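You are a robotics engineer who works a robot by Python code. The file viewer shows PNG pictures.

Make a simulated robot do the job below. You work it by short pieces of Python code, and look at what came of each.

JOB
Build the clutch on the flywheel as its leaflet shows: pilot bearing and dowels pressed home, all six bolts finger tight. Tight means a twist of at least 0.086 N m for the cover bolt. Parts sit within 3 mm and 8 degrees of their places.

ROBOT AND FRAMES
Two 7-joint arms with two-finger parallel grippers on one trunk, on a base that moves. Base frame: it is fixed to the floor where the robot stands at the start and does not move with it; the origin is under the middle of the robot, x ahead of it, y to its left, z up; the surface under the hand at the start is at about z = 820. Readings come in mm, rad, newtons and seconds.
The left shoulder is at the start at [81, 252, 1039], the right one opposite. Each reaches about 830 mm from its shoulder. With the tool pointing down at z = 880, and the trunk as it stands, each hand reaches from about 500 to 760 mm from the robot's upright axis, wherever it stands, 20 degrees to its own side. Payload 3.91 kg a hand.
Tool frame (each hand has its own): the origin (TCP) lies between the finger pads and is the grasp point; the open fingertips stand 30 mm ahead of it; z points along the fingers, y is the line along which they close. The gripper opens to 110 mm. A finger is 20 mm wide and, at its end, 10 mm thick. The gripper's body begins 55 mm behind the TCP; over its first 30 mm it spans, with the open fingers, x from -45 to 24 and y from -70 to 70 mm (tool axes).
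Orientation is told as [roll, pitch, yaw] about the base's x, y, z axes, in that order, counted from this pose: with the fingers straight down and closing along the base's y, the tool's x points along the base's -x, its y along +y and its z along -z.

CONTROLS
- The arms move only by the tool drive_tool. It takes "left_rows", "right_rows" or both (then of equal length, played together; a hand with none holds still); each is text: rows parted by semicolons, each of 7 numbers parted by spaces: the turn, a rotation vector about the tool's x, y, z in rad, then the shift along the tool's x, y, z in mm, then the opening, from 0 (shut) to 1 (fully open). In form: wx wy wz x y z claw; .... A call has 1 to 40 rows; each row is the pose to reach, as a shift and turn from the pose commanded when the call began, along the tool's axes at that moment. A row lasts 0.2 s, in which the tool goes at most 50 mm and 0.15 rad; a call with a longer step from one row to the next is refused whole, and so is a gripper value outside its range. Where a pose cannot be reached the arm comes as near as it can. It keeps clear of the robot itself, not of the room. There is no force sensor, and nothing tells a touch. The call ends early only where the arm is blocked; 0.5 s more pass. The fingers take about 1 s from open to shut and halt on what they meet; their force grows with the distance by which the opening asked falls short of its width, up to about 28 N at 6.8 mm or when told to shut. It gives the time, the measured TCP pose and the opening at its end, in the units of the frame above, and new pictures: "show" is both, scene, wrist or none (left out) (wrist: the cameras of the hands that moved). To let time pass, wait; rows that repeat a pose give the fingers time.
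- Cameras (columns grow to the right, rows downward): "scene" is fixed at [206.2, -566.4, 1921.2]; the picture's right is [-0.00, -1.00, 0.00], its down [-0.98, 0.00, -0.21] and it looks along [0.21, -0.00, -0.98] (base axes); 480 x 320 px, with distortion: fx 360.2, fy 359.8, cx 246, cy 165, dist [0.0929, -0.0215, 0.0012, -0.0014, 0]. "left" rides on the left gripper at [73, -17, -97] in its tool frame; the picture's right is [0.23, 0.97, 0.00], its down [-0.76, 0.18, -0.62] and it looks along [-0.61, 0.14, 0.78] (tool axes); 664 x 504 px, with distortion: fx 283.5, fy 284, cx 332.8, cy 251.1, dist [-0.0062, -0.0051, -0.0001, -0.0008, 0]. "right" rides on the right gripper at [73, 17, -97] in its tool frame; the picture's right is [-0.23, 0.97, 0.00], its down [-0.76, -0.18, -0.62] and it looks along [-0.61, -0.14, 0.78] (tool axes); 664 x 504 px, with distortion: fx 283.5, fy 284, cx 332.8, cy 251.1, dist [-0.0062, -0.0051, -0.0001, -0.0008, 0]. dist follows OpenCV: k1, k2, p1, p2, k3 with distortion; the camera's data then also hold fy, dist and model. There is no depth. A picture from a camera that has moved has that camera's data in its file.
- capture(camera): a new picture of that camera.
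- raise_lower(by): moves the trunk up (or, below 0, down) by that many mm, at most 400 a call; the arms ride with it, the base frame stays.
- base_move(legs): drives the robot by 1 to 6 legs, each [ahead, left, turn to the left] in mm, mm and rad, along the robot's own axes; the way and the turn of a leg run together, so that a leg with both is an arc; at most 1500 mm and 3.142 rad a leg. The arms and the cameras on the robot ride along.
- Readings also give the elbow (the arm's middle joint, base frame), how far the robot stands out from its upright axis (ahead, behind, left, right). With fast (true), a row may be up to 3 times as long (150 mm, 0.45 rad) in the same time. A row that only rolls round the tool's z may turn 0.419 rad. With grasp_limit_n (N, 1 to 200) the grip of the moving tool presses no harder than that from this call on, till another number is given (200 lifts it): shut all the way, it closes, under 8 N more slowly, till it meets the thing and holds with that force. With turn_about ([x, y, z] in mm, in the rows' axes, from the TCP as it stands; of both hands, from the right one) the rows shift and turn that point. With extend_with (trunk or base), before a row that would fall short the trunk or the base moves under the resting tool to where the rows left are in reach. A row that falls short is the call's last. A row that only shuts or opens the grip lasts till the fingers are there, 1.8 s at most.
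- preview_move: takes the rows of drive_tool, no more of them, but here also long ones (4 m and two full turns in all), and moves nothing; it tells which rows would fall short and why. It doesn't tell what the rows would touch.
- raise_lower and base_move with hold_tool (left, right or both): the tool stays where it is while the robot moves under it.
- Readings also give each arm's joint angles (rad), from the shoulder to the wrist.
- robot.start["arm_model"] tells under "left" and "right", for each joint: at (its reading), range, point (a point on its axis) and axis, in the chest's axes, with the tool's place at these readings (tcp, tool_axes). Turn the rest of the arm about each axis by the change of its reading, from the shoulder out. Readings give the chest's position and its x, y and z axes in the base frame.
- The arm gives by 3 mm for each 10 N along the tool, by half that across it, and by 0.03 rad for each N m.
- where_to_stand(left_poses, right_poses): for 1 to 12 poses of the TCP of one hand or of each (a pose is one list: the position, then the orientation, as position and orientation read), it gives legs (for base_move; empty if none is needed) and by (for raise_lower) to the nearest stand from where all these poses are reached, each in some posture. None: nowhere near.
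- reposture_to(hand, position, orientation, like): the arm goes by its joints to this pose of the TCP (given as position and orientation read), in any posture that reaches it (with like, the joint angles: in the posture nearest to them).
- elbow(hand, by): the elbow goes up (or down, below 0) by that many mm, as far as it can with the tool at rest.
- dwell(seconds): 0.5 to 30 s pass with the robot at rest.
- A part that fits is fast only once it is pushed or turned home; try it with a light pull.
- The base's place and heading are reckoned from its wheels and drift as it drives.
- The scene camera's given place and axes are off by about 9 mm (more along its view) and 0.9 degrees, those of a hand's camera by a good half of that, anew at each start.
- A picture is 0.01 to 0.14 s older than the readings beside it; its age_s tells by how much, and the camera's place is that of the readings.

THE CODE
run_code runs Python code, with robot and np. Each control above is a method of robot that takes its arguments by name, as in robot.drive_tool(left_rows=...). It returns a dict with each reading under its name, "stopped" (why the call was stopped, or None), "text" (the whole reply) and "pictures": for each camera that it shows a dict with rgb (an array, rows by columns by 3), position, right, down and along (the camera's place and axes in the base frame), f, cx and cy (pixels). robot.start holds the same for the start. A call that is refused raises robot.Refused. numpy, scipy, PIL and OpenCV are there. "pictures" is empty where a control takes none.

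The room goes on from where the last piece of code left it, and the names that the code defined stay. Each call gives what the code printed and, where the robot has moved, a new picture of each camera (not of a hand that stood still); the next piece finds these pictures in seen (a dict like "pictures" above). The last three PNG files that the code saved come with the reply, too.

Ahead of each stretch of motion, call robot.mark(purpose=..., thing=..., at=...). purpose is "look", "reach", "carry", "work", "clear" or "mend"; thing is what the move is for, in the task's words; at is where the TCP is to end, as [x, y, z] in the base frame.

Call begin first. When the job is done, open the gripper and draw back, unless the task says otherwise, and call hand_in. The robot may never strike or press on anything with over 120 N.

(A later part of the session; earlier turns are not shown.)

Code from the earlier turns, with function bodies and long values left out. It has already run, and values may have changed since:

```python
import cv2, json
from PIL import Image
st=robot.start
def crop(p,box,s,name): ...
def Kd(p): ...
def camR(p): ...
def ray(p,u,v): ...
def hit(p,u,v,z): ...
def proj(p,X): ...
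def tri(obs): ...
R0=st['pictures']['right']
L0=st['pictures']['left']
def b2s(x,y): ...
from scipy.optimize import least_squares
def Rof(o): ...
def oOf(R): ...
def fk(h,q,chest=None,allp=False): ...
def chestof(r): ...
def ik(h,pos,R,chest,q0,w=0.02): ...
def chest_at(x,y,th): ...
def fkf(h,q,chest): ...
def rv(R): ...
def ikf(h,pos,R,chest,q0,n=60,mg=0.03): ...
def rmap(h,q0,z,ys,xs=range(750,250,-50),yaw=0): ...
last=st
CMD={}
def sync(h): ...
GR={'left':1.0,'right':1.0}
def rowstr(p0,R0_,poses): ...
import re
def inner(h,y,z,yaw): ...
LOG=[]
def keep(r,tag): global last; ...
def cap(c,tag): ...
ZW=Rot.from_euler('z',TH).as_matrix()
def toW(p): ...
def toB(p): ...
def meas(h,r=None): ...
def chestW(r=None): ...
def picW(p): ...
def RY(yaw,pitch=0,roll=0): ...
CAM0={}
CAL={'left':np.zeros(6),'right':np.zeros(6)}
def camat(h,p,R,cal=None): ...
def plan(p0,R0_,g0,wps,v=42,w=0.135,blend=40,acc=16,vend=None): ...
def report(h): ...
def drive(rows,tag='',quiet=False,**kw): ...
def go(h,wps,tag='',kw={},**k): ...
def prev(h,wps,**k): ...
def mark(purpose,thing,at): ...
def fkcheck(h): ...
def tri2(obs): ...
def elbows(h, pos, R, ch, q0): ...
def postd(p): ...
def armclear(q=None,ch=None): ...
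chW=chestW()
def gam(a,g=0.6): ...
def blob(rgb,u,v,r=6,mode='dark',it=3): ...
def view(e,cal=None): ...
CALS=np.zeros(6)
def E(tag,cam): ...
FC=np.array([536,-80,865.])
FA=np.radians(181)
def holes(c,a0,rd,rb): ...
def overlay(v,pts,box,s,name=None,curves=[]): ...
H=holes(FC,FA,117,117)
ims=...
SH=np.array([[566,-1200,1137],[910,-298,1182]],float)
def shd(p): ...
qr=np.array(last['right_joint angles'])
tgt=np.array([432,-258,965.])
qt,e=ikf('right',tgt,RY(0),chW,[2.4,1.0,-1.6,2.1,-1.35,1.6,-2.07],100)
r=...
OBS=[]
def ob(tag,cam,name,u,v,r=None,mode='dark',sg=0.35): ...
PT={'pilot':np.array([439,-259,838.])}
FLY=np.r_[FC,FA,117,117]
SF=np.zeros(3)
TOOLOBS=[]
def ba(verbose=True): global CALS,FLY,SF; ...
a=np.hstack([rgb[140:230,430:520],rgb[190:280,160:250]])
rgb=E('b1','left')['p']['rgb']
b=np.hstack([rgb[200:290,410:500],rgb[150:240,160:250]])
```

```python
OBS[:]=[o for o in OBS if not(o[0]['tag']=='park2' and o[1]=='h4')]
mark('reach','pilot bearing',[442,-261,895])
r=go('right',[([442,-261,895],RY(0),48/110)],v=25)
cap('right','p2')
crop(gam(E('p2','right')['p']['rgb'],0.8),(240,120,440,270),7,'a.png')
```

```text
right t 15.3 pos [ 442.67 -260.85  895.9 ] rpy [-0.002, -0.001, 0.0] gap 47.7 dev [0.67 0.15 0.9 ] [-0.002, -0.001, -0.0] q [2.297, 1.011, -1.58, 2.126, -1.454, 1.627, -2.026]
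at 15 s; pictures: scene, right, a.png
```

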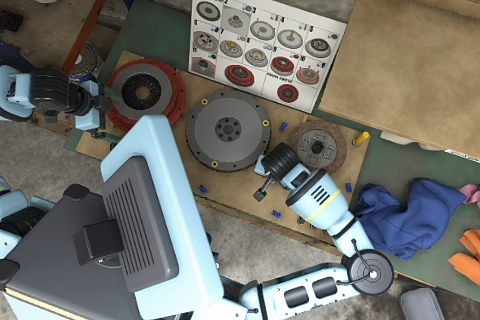

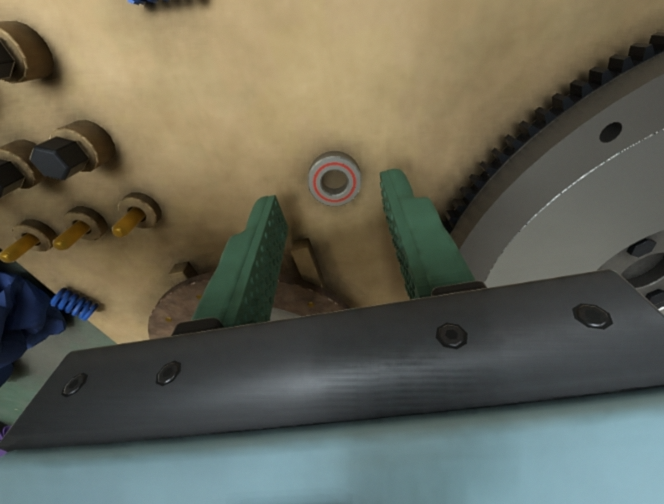

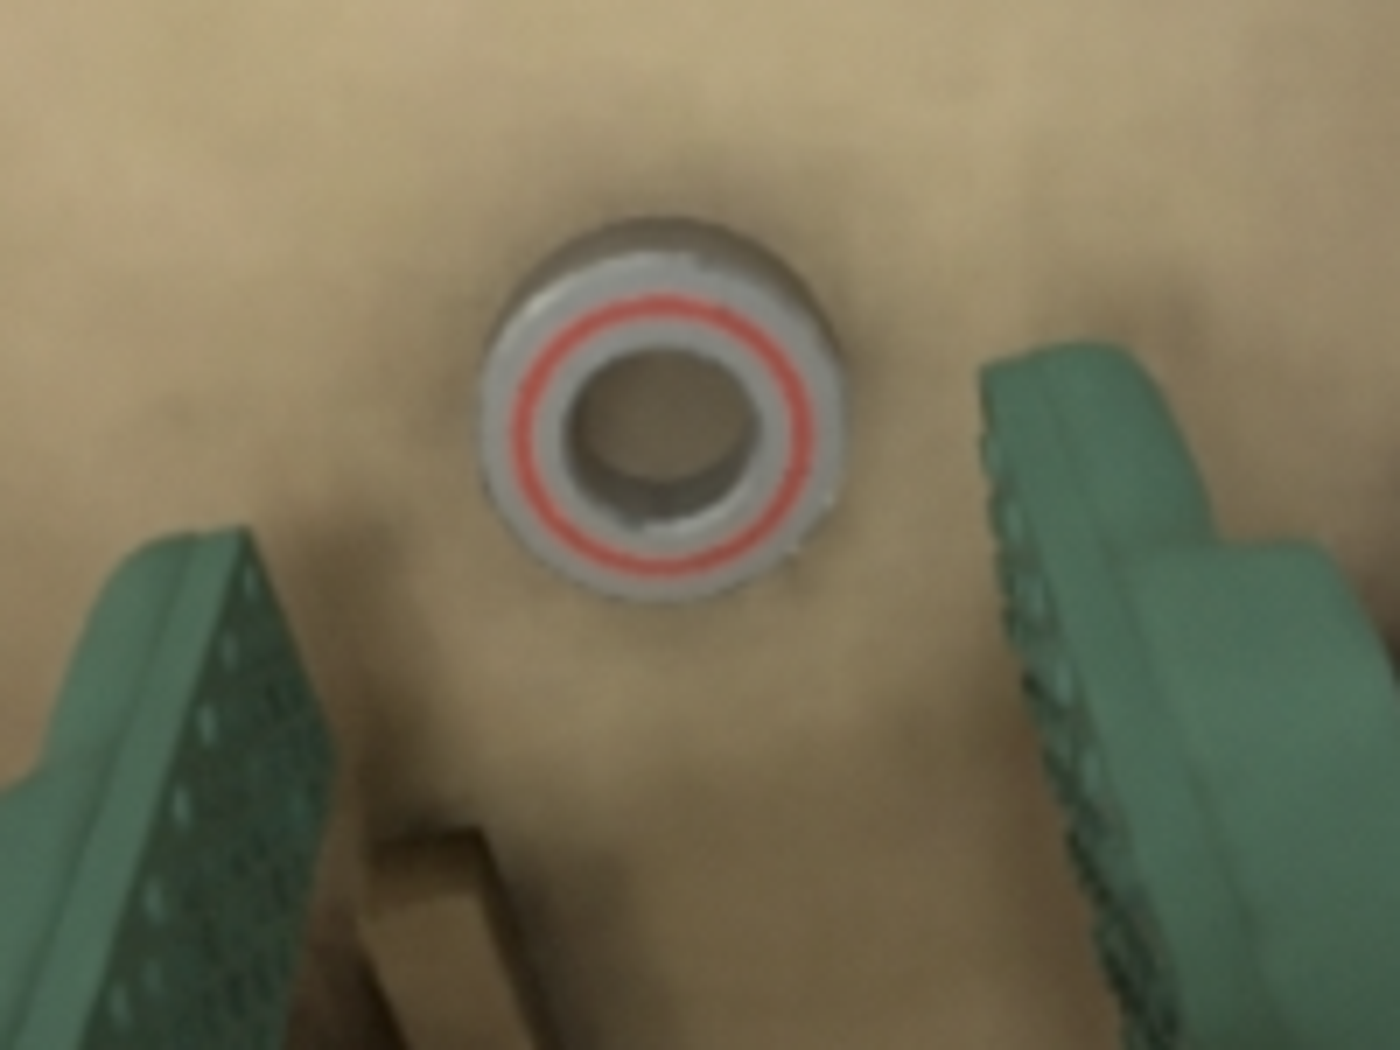

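```python
from scipy.ndimage import map_coordinates, gaussian_filter1d
def chan(rgb,mode):
    g=rgb.astype(float)
    return {'gray':g.mean(2),'yellow':(g[...,0]+g[...,1])/2-g[...,2],'red':g[...,0]-g[...,1]-0.8*(g[...,1]-g[...,2]),'r':g[...,0]-g[...,1],'green':g[...,1]-g[...,0],'blue':g[...,2]-g[...,0]}[mode]
def circ(c,r,n=60,a0=0,a1=360):
    a=np.radians(np.linspace(a0,a1,n,endpoint=(a1-a0)%360!=0));return np.array(c,float)+r*np.c_[np.cos(a),np.sin(a),0*a]
def fmask(v,h=None):
    g=v['rgb'].astype(float);m=(g[...,1]>g[...,0]*1.18+3)&(g[...,1]>g[...,2]*1.03)
    yy,xx=np.mgrid[:m.shape[0],:m.shape[1]]
    if m.shape[0]==504:
        if h=='right': m|=yy>np.maximum(352-0.152*(xx-72),268)-14*((xx>165)&(xx<615))-2
        if h=='left': m|=yy>np.maximum(275+0.153*(xx-95),273)-14*((xx>40)&(xx<560))-2
    return cv2.dilate(m.astype(np.uint8),np.ones((5,5)))>0
def ringpts(v,c,r,kind,mode='gray',span=2.5,arc=(0,360),n=60,mask=None,thr=0):
    """kind: 'ridge','valley','up' (brighter outward),'down','abs'"""
    f=chan(v['rgb'],mode);out=[];rs=r+np.linspace(-span,span,41)
    for a in np.radians(np.linspace(*arc,n,endpoint=False)):
        X=np.array(c,float)+rs[:,None]*[np.cos(a),np.sin(a),0];uv=proj(v,X)
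        if uv.min()<1 or uv[:,0].max()>f.shape[1]-2 or uv[:,1].max()>f.shape[0]-2: continue
        if mask is not None and mask[uv[12:29,1].round().astype(int),uv[12:29,0].round().astype(int)].any(): continue
        px=np.linalg.norm(uv[-1]-uv[0])/40;s=map_coordinates(f,[uv[:,1],uv[:,0]],order=1);sg=max(0.6/px,0.8)
        if kind in('ridge','valley'): d=gaussian_filter1d(s,sg,mode='nearest')*(1 if kind=='ridge' else -1)
        else:
            d=gaussian_filter1d(s,sg,order=1,mode='nearest')/px;d={'up':d,'down':-d,'abs':np.abs(d)}[kind]
        i=int(np.argmax(d))
        if i in(0,40) or (thr and d[i]<thr): continue
        o=0.5*(d[i-1]-d[i+1])/(d[i-1]-2*d[i]+d[i+1]-1e-9);out.append([np.interp(i+o,np.arange(41),uv[:,k]) for k in(0,1)])
    return np.array(out)
def hits(v,uv,z):
    K,d=Kd(v);x=cv2.undistortPoints(np.array(uv,float)[:,None],K,d)[:,0];r_=np.c_[x,np.ones(len(x))]@camR(v).T
    return v['position']+r_*((z-v['position'][2])/r_[:,2])[:,None]
def ringfit(v,c,r,kind,mode='gray',span=2.5,fixr=False,**k):
    c=np.array(c,float)
    for it in range(3):
        uv=ringpts(v,c,r,kind,mode,span if it==0 else max(span*0.6,1.2),**k);X=hits(v,uv,c[2])
        s=least_squares(lambda x:np.hypot(X[:,0]-x[0],X[:,1]-x[1])-(r if fixr else x[2]),[c[0],c[1],r],loss='cauchy',f_scale=0.3)
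        c[:2]=s.x[:2];r=r if fixr else s.x[2]
    return c,r,len(uv),float(np.median(np.abs(s.fun)))
def obring(tag,cam,name,c,r,kind,mode='gray',sg=0.3,**k):
    v=view(E(tag,cam));c,r,n,res=ringfit(v,c,r,kind,mode,**k);u=proj(v,c)[0];ob(tag,cam,name,u[0],u[1],sg=sg);print(tag,name,c,'r %.2f n %d res %.2f'%(r,n,res));return c,r
for t in('p1','p2'):
    obring(t,'right','pilot',PT['pilot'],12,'ridge','red',span=3.5)
ob('p2','right','h3',610.5,131.6,14,'dark')
FP=np.array([0,10,0,30.])
FOBS=[('right',110.1,1,1,450.5,155.4),('right',110.1,-1,1,449.5,196.0),('right',110.1,1,-1,214.1,207.8),('right',110.1,-1,-1,231.6,239.3),
('left',110.1,1,1,443.0,214.9),('left',110.1,-1,1,426.4,243.9),('left',110.1,1,-1,222.4,167.6),('left',110.1,-1,-1,222.5,203.9),
('right',47.8,1,1,240+978/7-.5,120+369/7-.5),('right',47.8,1,-1,240+247/7-.5,120+524/7-.5),('right',47.8,-1,-1,240+337/7-.5,120+745/7-.5)]
def ba(verbose=True):
    global FLY,SF,CALS,FP
    ents=[];[ents.append(o[0]) for o in OBS if not any(o[0] is x for x in ents)]
    names=sorted({o[1] for o in OBS if not re.fullmatch(r'h\d',o[1])})
    for n in names:
        if n not in PT: PT[n]=tri([(view(o[0]),o[2],o[3]) for o in OBS if o[1]==n and not o[0].get('start')])[0]
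    for e in ents:view(e)
    x0=np.r_[CAL['right'],CAL['left'],CALS,FLY,SF,FP,np.concatenate([PT[n] for n in names]),np.concatenate([e.get('dx',np.zeros(6)) for e in ents])]
    by=[[o for o in OBS if o[0] is e] for e in ents];k0=31+3*len(names)
    def f(x,show=False):
        cal={'right':x[:6],'left':x[6:12],'scene':x[12:18]};fl=x[18:24];sf=x[24:27];fp=x[27:31]
        P={n:x[31+3*i:34+3*i] for i,n in enumerate(names)};P.update({'h%d'%i:h for i,h in enumerate(holes(fl[:3],*fl[3:]))})
        res=[x[:3]/3.5,x[3:6]/0.008,x[6:9]/3.5,x[9:12]/0.008,x[12:15]/12,x[15:18]/0.016,sf/[10,10,0.02],(fp-[0,10,0,30])/[0.2,1,1,1.0]]
        for i,(e,oo) in enumerate(zip(ents,by)):
            dx=x[k0+6*i:k0+6*i+6];res.append(dx/[.45,.45,.45,.0012,.0012,.0012])
            if e['cam']=='scene': v=view(e,cal['scene'])
            else: v=camat(e['cam'],e['pose'][0]+dx[:3],cv2.Rodrigues(dx[3:])[0]@e['pose'][1],cal[e['cam']])
            X=np.array([P[o[1]] for o in oo])
            if e.get('start'): X=X@cv2.Rodrigues(np.array([0,0,sf[2]]))[0].T+[sf[0],sf[1],0]
            d=proj(v,X)-np.array([o[2:4] for o in oo]);res.append((d/np.array([o[4] for o in oo])[:,None]).ravel())
            if show: print(e['tag'],e['cam'],len(oo),'rms %.2f'%np.sqrt((d**2).mean()),[(o[1],a.round(1).tolist()) for o,a in zip(oo,d) if np.abs(a).max()>2.5*o[4]],dx[:3])
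        for h in('right','left'):
            oo=np.array([o[1:] for o in FOBS if o[0]==h]);X=np.c_[fp[0]+oo[:,1]*fp[1],oo[:,2]*(oo[:,0]/2+fp[2]),0*oo[:,0]+fp[3]]
            d=proj(camat(h,np.zeros(3),np.eye(3),cal[h]),X)-oo[:,3:];res.append(d.ravel()/0.5)
            if show: print('fingers',h,d.round(1).tolist())
        return np.concatenate(res)
    s=least_squares(f,x0,x_scale='jac',loss='soft_l1',f_scale=2.0,max_nfev=25);x=s.x
    CAL['right'],CAL['left'],CALS,FLY,SF,FP=x[:6],x[6:12],x[12:18],x[18:24],x[24:27],x[27:31]
    for i,n in enumerate(names):PT[n]=x[31+3*i:34+3*i]
    for i,e in enumerate(ents): e['dx']=x[k0+6*i:k0+6*i+6]
    sd=np.sqrt(np.diag(np.linalg.pinv(s.jac.T@s.jac)))
    if verbose: f(x,True)
    for nm,a in(('right',0),('left',6),('scene',12)): print(nm,x[a:a+3],np.round(x[a+3:a+6],4).tolist(),'sd',sd[a:a+3],np.round(sd[a+3:a+6],4).tolist())
    print('fly',FLY[:3],np.degrees(FLY[3]),FLY[4:],'sd',sd[18:24],'FP',FP);print({n:PT[n].round(1).tolist() for n in names})
ba()
v=view(E('p2','right'));c=PT['pilot']
print(ringfit(v,c,12,'ridge','red'),ringfit(v,c,8,'up'),ringfit(v,c,16,'up','yellow',arc=(-90,90)))
overlay(v,[c],(290,130,380,220),10,'a.png',[circ(c,16),circ(c,8),circ(c-[0,0,10],16),circ(c-[0,0,10],8)]);
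```

```text
p1 pilot [ 443.56 -261.2   837.75] r 11.23 n 60 res 0.03
p2 pilot [ 443.66 -261.39  837.75] r 11.38 n 60 res 0.02
b1 left 10 rms 0.24 [] [ 0.11  0.14 -0.05]
park2 left 6 rms 0.24 [] [ 0.39  0.12 -0.02]
park left 5 rms 0.11 [] [-0.19  0.    0.12]
b1 right 6 rms 0.32 [] [ 0.31 -0.06 -0.06]
p1 right 4 rms 0.18 [] [-0.49 -0.16  0.4 ]
s right 9 rms 0.23 [] [ 0.22  0.05 -0.1 ]
s left 4 rms 0.08 [] [-0.22 -0.05 -0.06]
blk scene 10 rms 0.10 [] [-0.  0. -0.]
p2 right 2 rms 0.08 [] [-0.15 -0.03 -0.19]
fingers right [[0.1, 0.8], [-0.0, -0.3], [0.1, -0.3], [0.2, -0.4], [-0.1, -0.6], [-0.3, -0.0], [0.2, 1.8]]
fingers left [[-0.4, 0.0], [0.2, 0.1], [-0.1, 0.0], [0.0, -0.1]]
right [-7.83 -1.08  5.39] [-0.0015, -0.0062, -0.0021] sd [0.42 0.27 0.86] [0.0015, 0.0018, 0.0014]
left [-1.29 -0.84 -1.1 ] [-0.0014, 0.0024, -0.001] sd [0.47 0.3  0.82] [0.0014, 0.0017, 0.0013]
scene [-2.12  2.16  0.67] [-0.0033, 0.0051, 0.0051] sd [8.56 8.7  4.94] [0.0079, 0.0082, 0.0034]
fly [535.82 -81.01 866.38] 180.57000115662487 [116.13 116.07] sd [0.45 0.35 0.87 0.   0.18 0.16] FP [ 0.06  9.74  0.87 29.47]
{'pilot': [444.5, -259.6, 840.3]}
(array([ 444.87, -259.61,  840.34]), np.float64(11.188046661268377), 60, 0.01961971408334051) (array([ 444.36, -259.74,  840.34]), np.float64(7.603001600797461), 60, 0.16542685791493827) (array([ 444.63, -259.59,  840.34]), np.float64(14.947952249544072), 60, 0.05459209310245061)
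at 15 s; pictures: a.png
```

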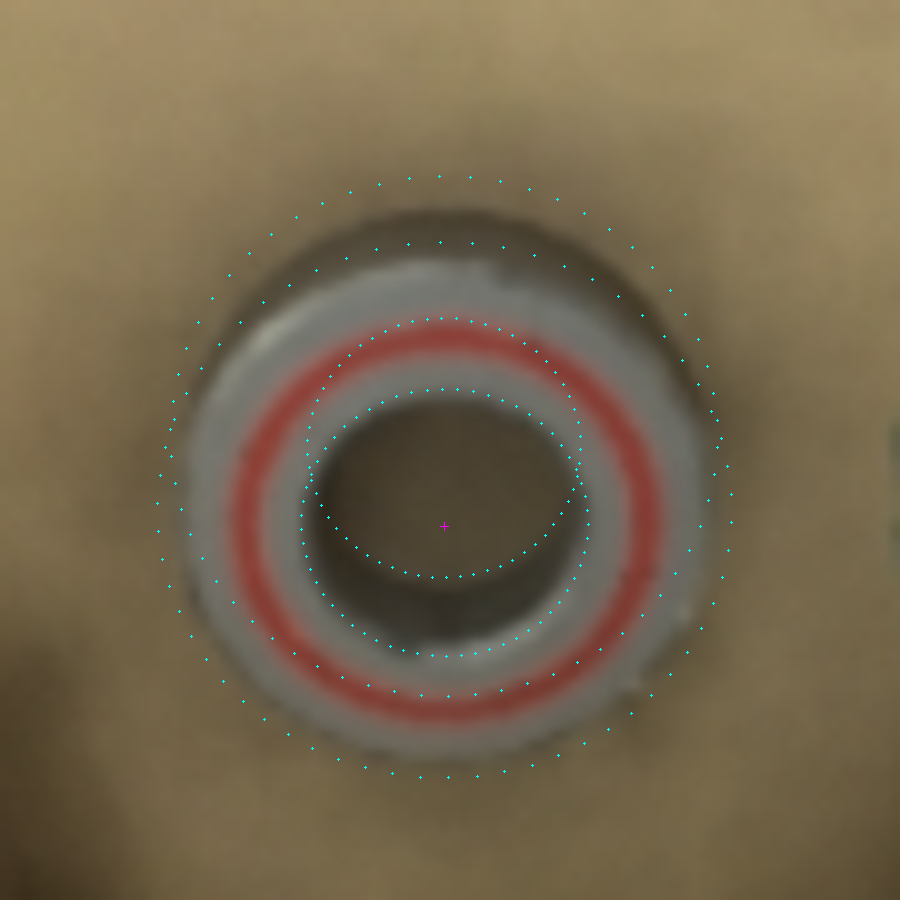

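```python
def hold(h,g,n=1,tag='',**kw): return drive({h:[(CMD[h][0],CMD[h][1],g)]*n},tag,**kw)
def best(h,tag):
    e=E(tag,h);view(e);dx=e.get('dx',np.zeros(6));return e['pose'][0]+dx[:3],cv2.Rodrigues(dx[3:])[0]@e['pose'][1]
print(best('right','p2')[0]-CMD['right'][0])
t=np.array([444.4,-259.6,865.5])
mark('reach','pilot bearing',t)
rows=plan(*CMD['right'],GR['right'],[(t,RY(0),42/110)],v=14,acc=8)
rows+=[(t,RY(0),0.0)]
r=drive({'right':rows});cap('right','p3')
v=view(E('p3','right'));print(E('p3','right')['pose'][0]);print(ringfit(v,PT['pilot'],11.2,'ridge','red',mask=fmask(v)))
crop(gam(v['rgb'],0.8),(260,150,410,270),8,'a.png')
```

```text
[-0.27  0.2   0.9 ]
right t 16.9 pos [ 445.09 -258.77  865.6 ] rpy [-0.002, -0.001, 0.0] gap 28.6 dev [0.69 0.83 0.1 ] [-0.002, -0.001, -0.0] q [2.234, 1.005, -1.604, 2.128, -1.52, 1.58, -2.023]
[ 444.41 -258.73  865.34]
(array([ 445.09, -258.81,  840.34]), np.float64(11.13870424521808), 60, 0.01738921135482041)
at 17 s; pictures: scene, right, a.png
```

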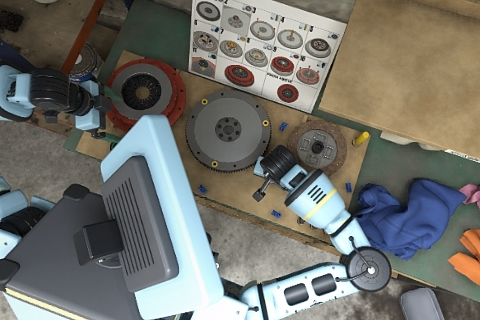

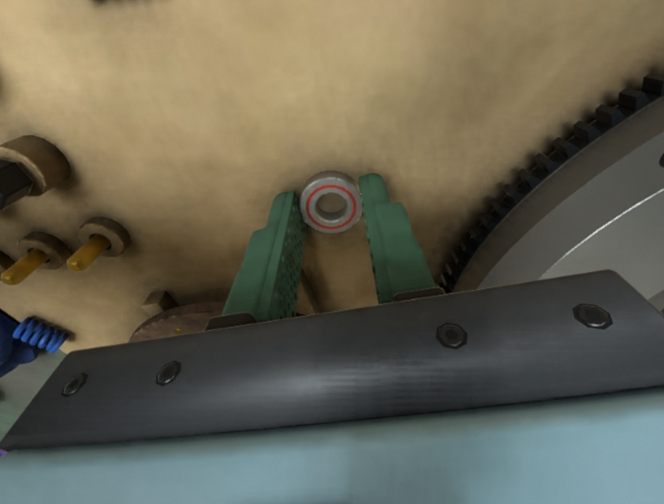

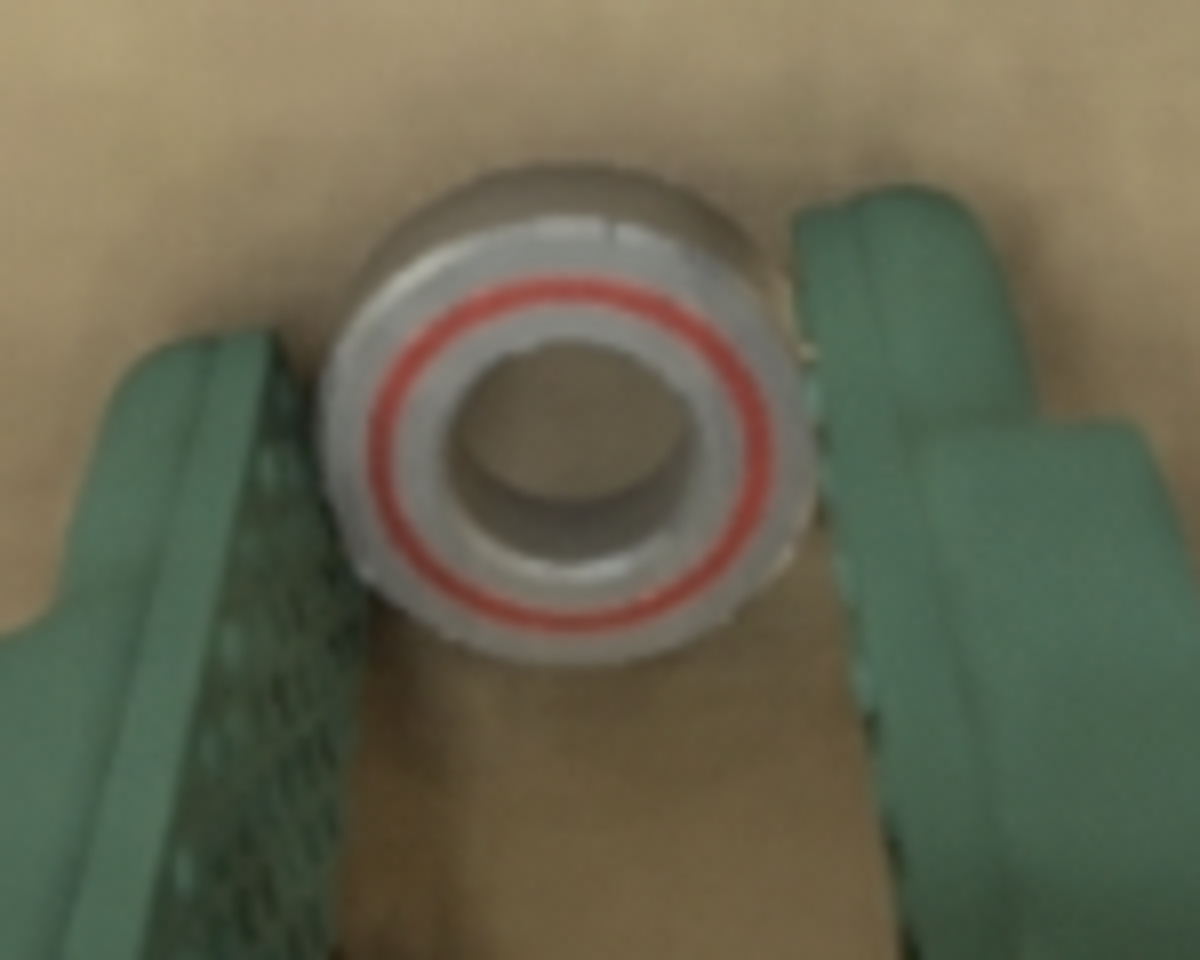

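```python
mark('carry','pilot bearing',[536,-81,945])
r=go('right',[([444.4,-259.6,935],RY(0),0),([536,-81,945],RY(0.524),0)],blend=35)
cap('right','p4');cap('left','p4');print(toW(last['right_elbow']))
v=view(E('p4','right'))
overlay(v,holes(FLY[:3],*FLY[3:]),(0,0,664,360),2,'a.png',[circ(FLY[:3],40),circ(FLY[:3],100)])
crop(gam(v['rgb'],0.7),(240,80,440,260),6,'b.png')
```

```text
right t 19.3 pos [536.47 -80.82 944.3 ] rpy [0.002, -0.003, 0.526] gap 28.6 dev [ 0.47  0.18 -0.7 ] [0.003, -0.002, 0.002] q [2.328, 0.386, -1.517, 1.569, -1.415, 1.684, -2.473]
[ 394.82 -352.34 1093.5 ]
at 19 s; pictures: scene, right, a.png, b.png
```

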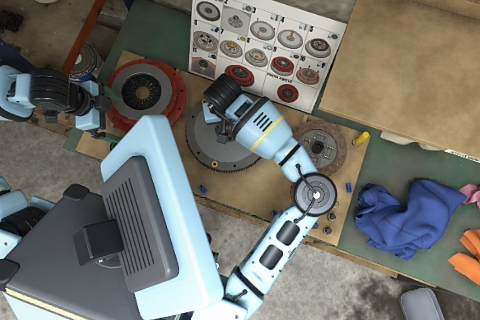

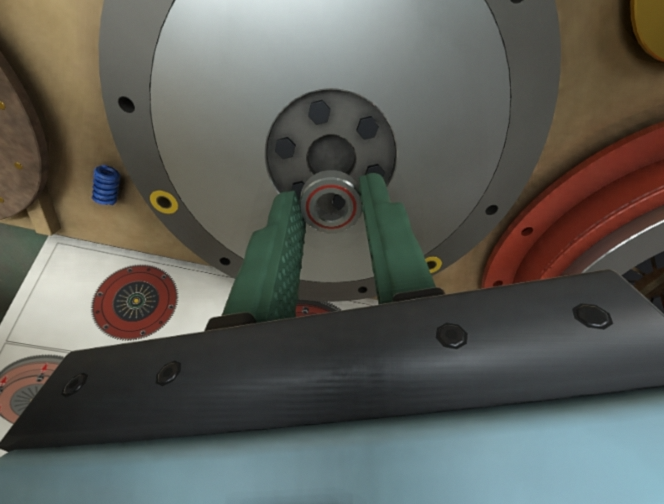

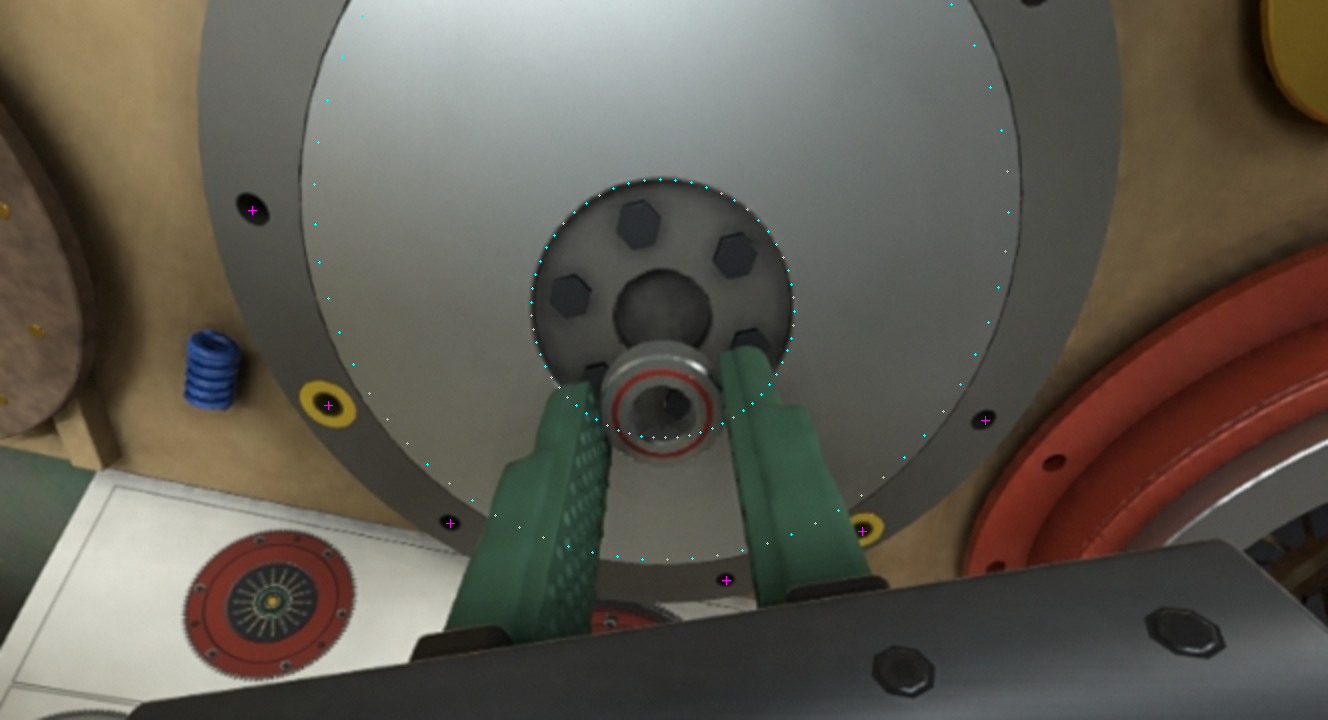

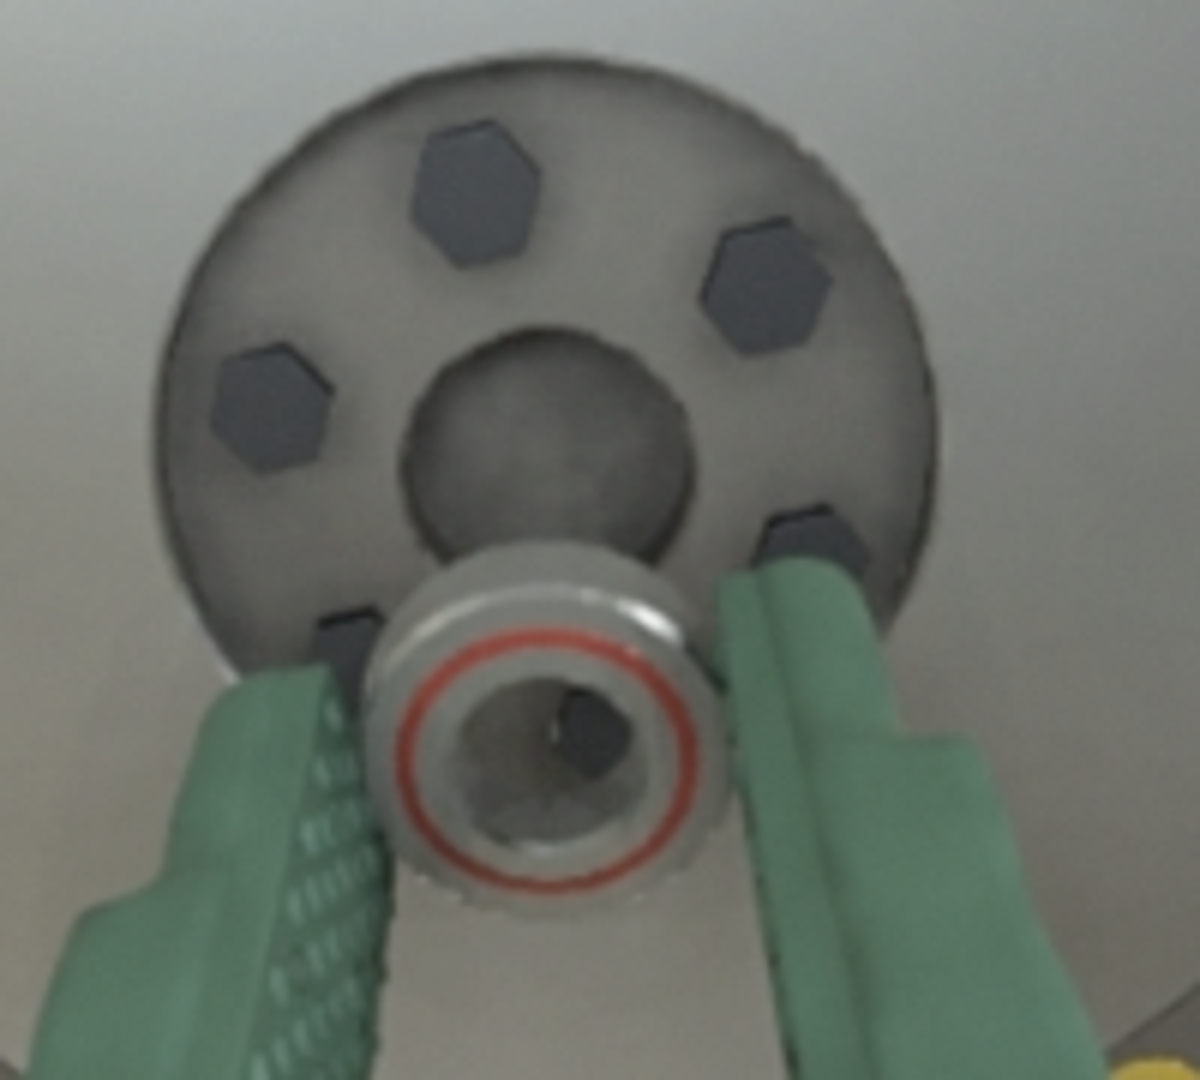

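```python
def autoholes(tag,cam,which=range(9),excl=None,verbose=True):
    e=E(tag,cam);v=view(e);m=fmask(v,cam);H=holes(FLY[:3],*FLY[3:])
    for i in which:
        uv=proj(v,circ(H[i],5.5,12));Xc=(H[i]-v['position'])@camR(v)
        if Xc[2]<20 or uv.min()<3 or uv[:,0].max()>660 or uv[:,1].max()>500 or m[uv[:,1].astype(int),uv[:,0].astype(int)].any(): continue
        try:
            c,r,n,res=ringfit(v,H[i],4.2,'up','gray',span=2.5,n=24,mask=m)
        except Exception as ex: continue
        if n>=18 and res<0.15 and 3.3<r<5.2:
            u=proj(v,c)[0];ob(tag,cam,'h%d'%i,*u,sg=0.25)
        if verbose: print(tag,i,(c-H[i])[:2],'r %.2f n %d res %.2f'%(r,n,res))
autoholes('p4','right');autoholes('p1','right');autoholes('p2','right')
ba(False)
def viewb(tag,h):
    q=camat(h,*best(h,tag));q['rgb']=E(tag,h)['p']['rgb'];return q
v=viewb('p4','right');m=fmask(v,'right');C=FLY[:3]
print('recess',ringfit(v,C,40,'up',arc=(110,310),mask=m))
for dz in(0,-3,-5,-8): print(dz,'bore',ringfit(v,C+[0,0,dz],15.2,'up',arc=(95,325),span=3))
vt=camat('right',np.zeros(3),RY(0));vt['rgb']=v['rgb']
print('in hand',ringfit(vt,[0.5,0,-25.1],11.2,'ridge','red'))
vl=viewb('park2','left')
for dz in(-3,-5,-8): print(dz,'bore from left',ringfit(viewb('b1','left'),C+[0,0,dz],15.2,'up',span=3))
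overlay(vl,[],(250,240,330,290),14,'a.png',[circ(C,40),circ(C+[0,0,-4],15.2),circ(C+[0,0,-4],40)]);print(best('right','p4')[0],CMD['right'][0])
```

```text
p4 1 [-0.38 -0.15] r 4.55 n 24 res 0.08
p4 4 [-0.18  0.06] r 4.08 n 24 res 0.04
p4 5 [-0.43 -0.33] r 3.95 n 24 res 0.04
p4 7 [ 0.13 -0.72] r 4.02 n 24 res 0.03
p1 0 [ 0.57 -0.35] r 4.62 n 24 res 0.10
p1 3 [ 0.41 -0.06] r 4.06 n 24 res 0.03
p1 4 [-0.07 -0.01] r 3.93 n 24 res 0.03
p2 3 [0.33 0.17] r 4.13 n 24 res 0.02
right [-7.89 -1.05  5.38] [-0.0012, -0.0058, -0.0023] sd [0.39 0.24 0.83] [0.0013, 0.0016, 0.0013]
left [-1.4  -0.82 -1.01] [-0.0015, 0.0028, -0.0007] sd [0.45 0.29 0.79] [0.0013, 0.0016, 0.0013]
scene [-1.98  2.26  0.45] [-0.0033, 0.0052, 0.0045] sd [8.55 8.71 4.92] [0.0079, 0.0081, 0.0033]
fly [535.92 -81.1  866.11] 180.53312077929922 [116.14 116.06] sd [0.4  0.29 0.84 0.   0.17 0.16] FP [ 0.05  9.73  0.86 29.49]
{'pilot': [444.5, -259.7, 840.1]}
recess (array([535.54, -81.11, 866.11]), np.float64(39.95381430657698), 60, 0.09790696741082172)
0 bore (array([533.85, -81.48, 866.11]), np.float64(15.112288927656959), 60, 0.08474470045629445)
-3 bore (array([534.97, -81.15, 863.11]), np.float64(15.380066290900434), 60, 0.08639480912442643)
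-5 bore (array([535.71, -80.93, 861.11]), np.float64(15.558466214920083), 60, 0.08701394714011279)
-8 bore (array([536.82, -80.59, 858.11]), np.float64(15.826118943488721), 60, 0.08839047341442807)
in hand (array([  0.76,   0.  , -25.1 ]), np.float64(11.149921013839098), 60, 0.019933584767105827)
-3 bore from left (array([534.48, -81.  , 863.11]), np.float64(15.359072190938644), 60, 0.17815410813201638)
-5 bore from left (array([535.51, -80.89, 861.11]), np.float64(15.44669118795826), 60, 0.17858032449495642)
-8 bore from left (array([537.06, -80.74, 858.11]), np.float64(15.577815218761073), 60, 0.17918673150620812)
[535.46 -81.17 944.47] [536. -81. 945.]
at 19 s; pictures: a.png
```

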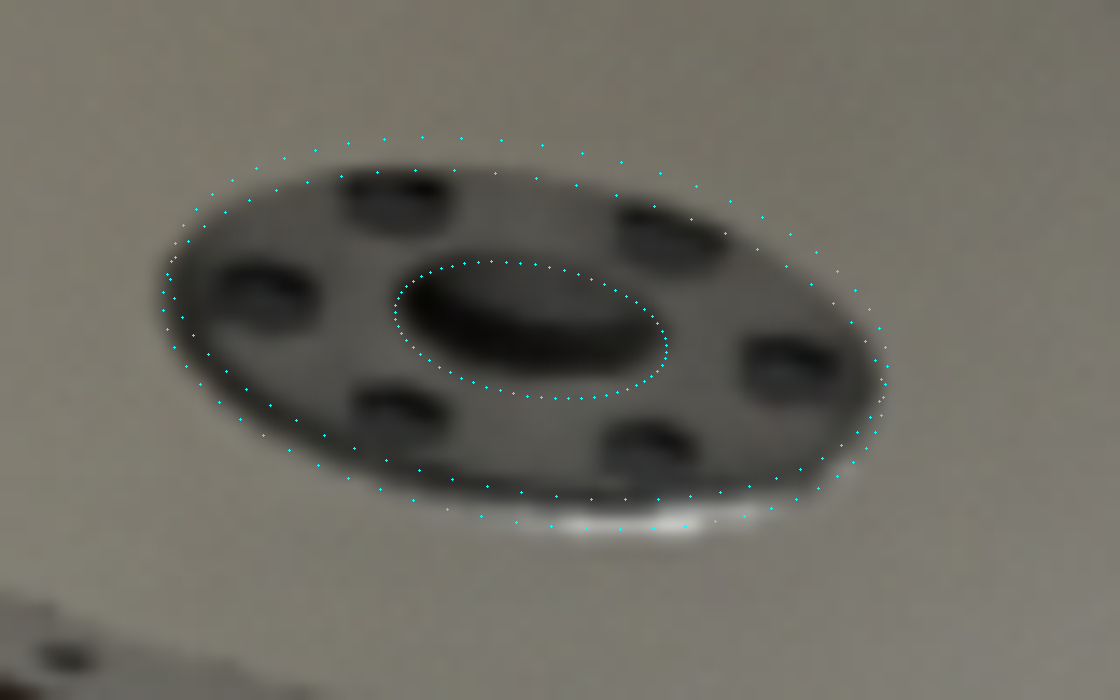

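```python
t=np.array([535.7,-81.25,898.5]);mark('carry','pilot bearing',t-[0,0,8])
r=go('right',[(t,RY(0.524),0)],v=18,acc=8)
cap('right','p5');v=view(E('p5','right'));m=fmask(v,'right');p,R=E('p5','right')['pose'];print(p)
print('recess',ringfit(v,C,40,'up',arc=(110,310),mask=m))
print('bearing',ringfit(v,[p[0]+.6,p[1]+.4,p[2]-25.1],11.2,'ridge','red'))
overlay(v,[],(230,90,440,280),6,'a.png',[circ([535.8,-81.05,861],15.5)]);
```

```text
right t 20.7 pos [534.03 -80.87 898.6 ] rpy [0.002, -0.001, 0.524] gap 28.6 dev [-1.67  0.38  0.1 ] [0.002, 0.0, 0.0] q [2.255, 0.396, -1.553, 1.6, -1.478, 1.621, -2.459]
[534.15 -80.79 898.42]
recess (array([534.68, -80.89, 866.11]), np.float64(39.791337819812895), 60, 0.11892916575163426)
bearing (array([534.78, -80.37, 873.32]), np.float64(11.151139091261648), 60, 0.02596074695876993)
at 21 s; pictures: scene, right, a.png
```

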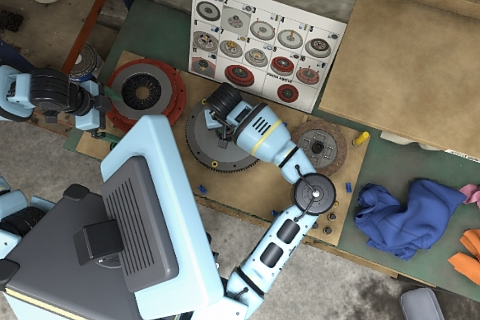

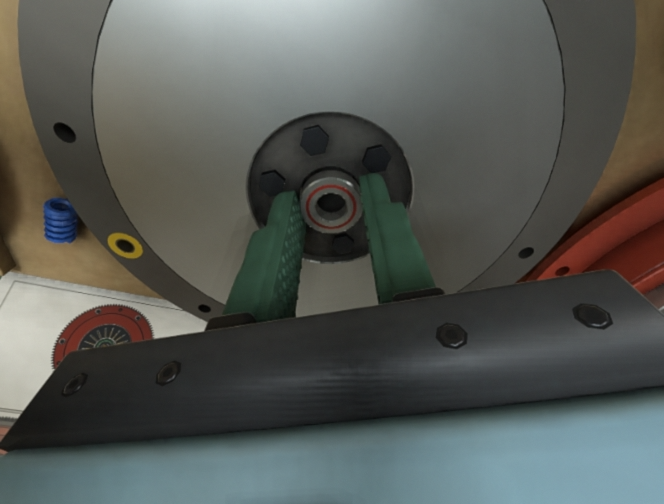

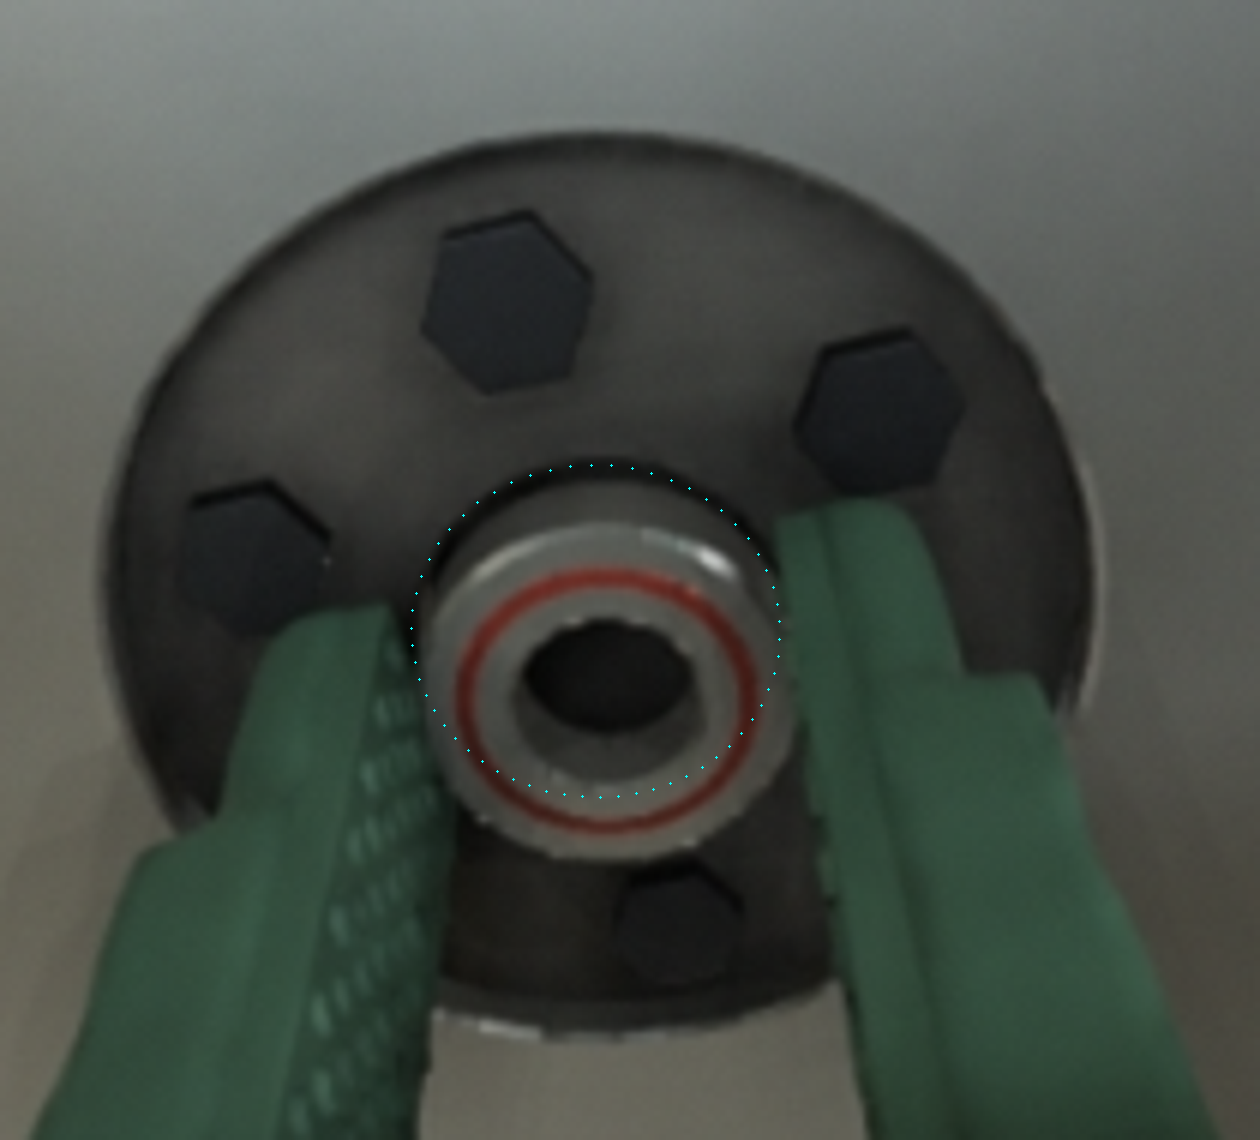

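```python
def locate(tag,h,extra=[],which=range(9),verbose=True):
    """hand pose from the flywheel's holes (and extra 3D-2D pairs), with the reading as prior"""
    e=E(tag,h);v=view(e);m=fmask(v,h);H=holes(FLY[:3],*FLY[3:]);X=[];U=[]
    for i in which:
        Xc=(H[i]-v['position'])@camR(v)
        if Xc[2]<20: continue
        uv=proj(v,circ(H[i],5.5,12))
        if uv.min()<3 or uv[:,0].max()>660 or uv[:,1].max()>500 or m[uv[:,1].astype(int),uv[:,0].astype(int)].any(): continue
        try: c,r,n,res=ringfit(v,H[i],4.2,'up','gray',span=2.5,n=24,mask=m)
        except Exception: continue
        if n>=18 and res<0.15 and 3.3<r<5.2: X.append(H[i]);U.append(proj(v,c)[0])
    for a,b in extra: X.append(a);U.append(b)
    if not X: print('no features');return e['pose']
    def f(dx): return np.r_[dx/[.55,.55,.55,.0012,.0012,.0012],((proj(camat(h,e['pose'][0]+dx[:3],cv2.Rodrigues(dx[3:])[0]@e['pose'][1]),X)-U)/0.25).ravel()]
    s=least_squares(f,np.zeros(6),x_scale=[1,1,1,.002,.002,.002],loss='soft_l1',f_scale=2);e['dx']=s.x
    p,R=best(h,tag)
    if verbose: print('locate',tag,len(X),'pos',p,'-cmd',p-CMD[h][0],'dx',s.x[:3],'res %.2f'%np.sqrt((s.fun[6:]**2).mean()*0.0625))
    return p,R
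p,R=locate('p5','right');print('bearing at',p+R@[-0.76,0,33.1])
t=CMD['right'][0]+np.r_[(C-(p+R@[-0.76,0,33.1]))[:2]*0.5+np.array([-0.1,-0.5])*0.5,-8.8];print(t)
mark('work','pilot bearing',t)
r=go('right',[(t+[0,0,6],RY(0.524),0),(t,RY(0.524),0)],v=4,acc=3,blend=1)
cap('right','p6');locate('p6','right');v=viewb('p6','right')
vt['rgb']=v['rgb'];print('in hand',ringfit(vt,[0.5,0,-25.1],11.2,'ridge','red'))
overlay(v,[],(230,90,440,280),6,'a.png',[circ([535.8,-81.05,861],15.5)]);
```

```text
locate p5 4 pos [534.67 -81.01 898.24] -cmd [-1.03  0.24 -0.26] dx [ 0.52 -0.23 -0.18] res 0.05
bearing at [535.32 -80.56 865.14]
[535.95 -81.77 889.7 ]
right t 21.5 pos [534.81 -81.23 894.5 ] rpy [0.003, -0.001, 0.526] gap 28.6 dev [-1.14  0.54  4.8 ] [0.003, 0.001, 0.002] q [2.246, 0.396, -1.555, 1.599, -1.484, 1.616, -2.463]
locate p6 3 pos [534.63 -81.   894.46] -cmd [-1.32  0.76  4.76] dx [ 0.09  0.45 -0.15] res 0.06
in hand (array([  0.77,  -0.01, -25.1 ]), np.float64(11.115618146206899), 60, 0.025904548550574447)
at 22 s; pictures: scene, right, a.png
```

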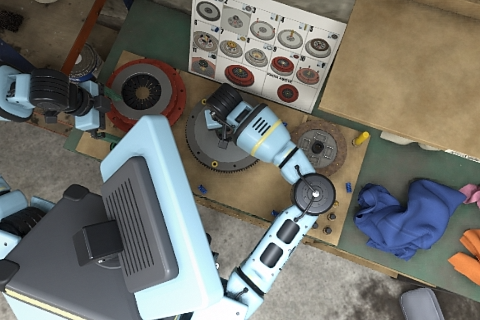

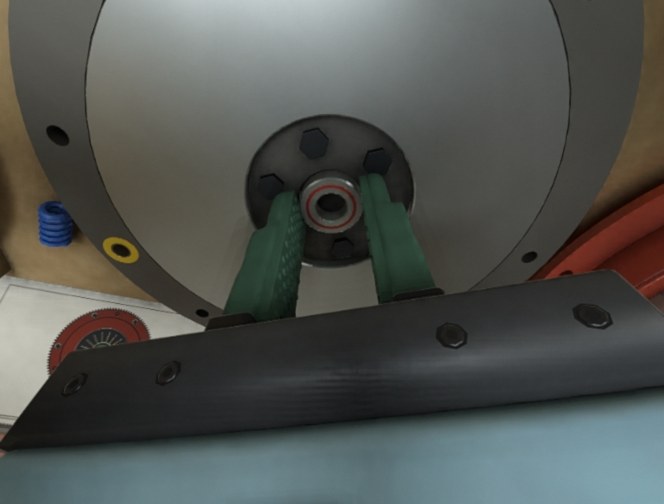

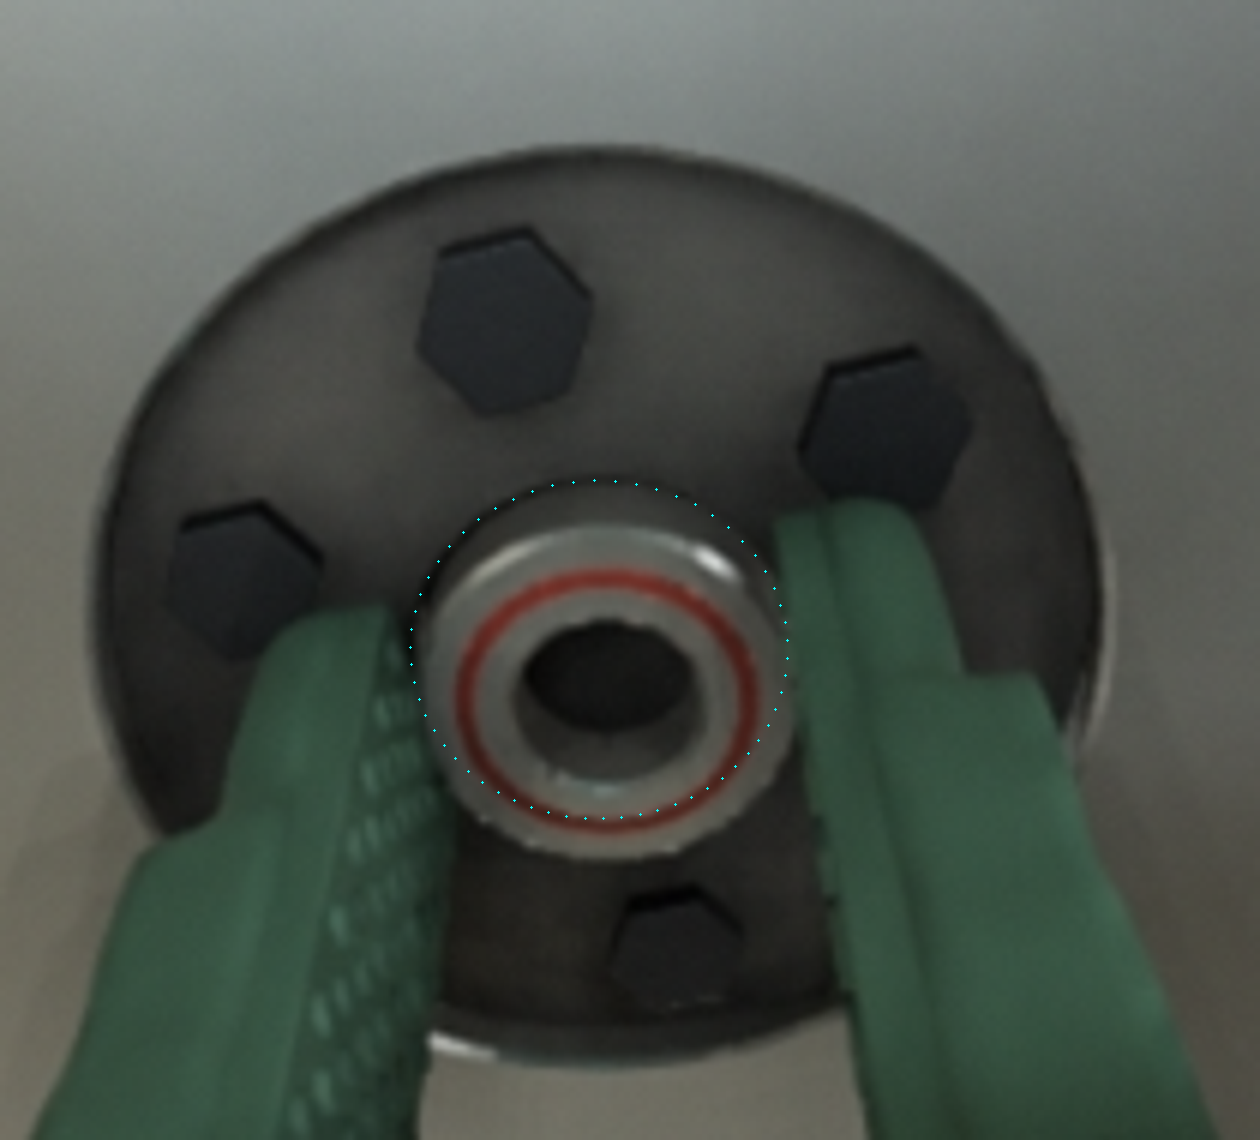

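```python
t0=CMD['right'][0].copy();t=t0+[1.0,-0.7,2.5]
mark('work','pilot bearing',t)
r=drive({'right':[(t0+[0.3,-0.2,3.5],RY(0.524),0),(t+[0,0,1],RY(0.524),0),(t,RY(0.524),0)]})
cap('right','p7');p,R=locate('p7','right');v=viewb('p7','right');print('bearing at',p+R@[-0.76,0,33.1])
vt['rgb']=v['rgb'];print('in hand',ringfit(vt,[0.5,0,-25.1],11.2,'ridge','red'))
v['rgb']=gam(v['rgb']);overlay(v,[],(270,130,400,250),9,'a.png',[circ([535.8,-81.05,861],15.5,24)]);
```

```text
right t 22.3 pos [536.85 -81.   894.1 ] rpy [0.002, -0.001, 0.524] gap 28.5 dev [-0.1   1.47  1.9 ] [0.002, 0.0, 0.0] q [2.246, 0.396, -1.555, 1.597, -1.485, 1.618, -2.464]
locate p7 3 pos [535.68 -81.57 894.42] -cmd [-1.27  0.9   2.22] dx [-0.47  0.27  0.42] res 0.05
bearing at [536.3  -81.12 861.32]
in hand (array([  0.78,  -0.01, -25.1 ]), np.float64(11.106518884199168), 60, 0.03297335322537087)
at 22 s; pictures: scene, a.png
```

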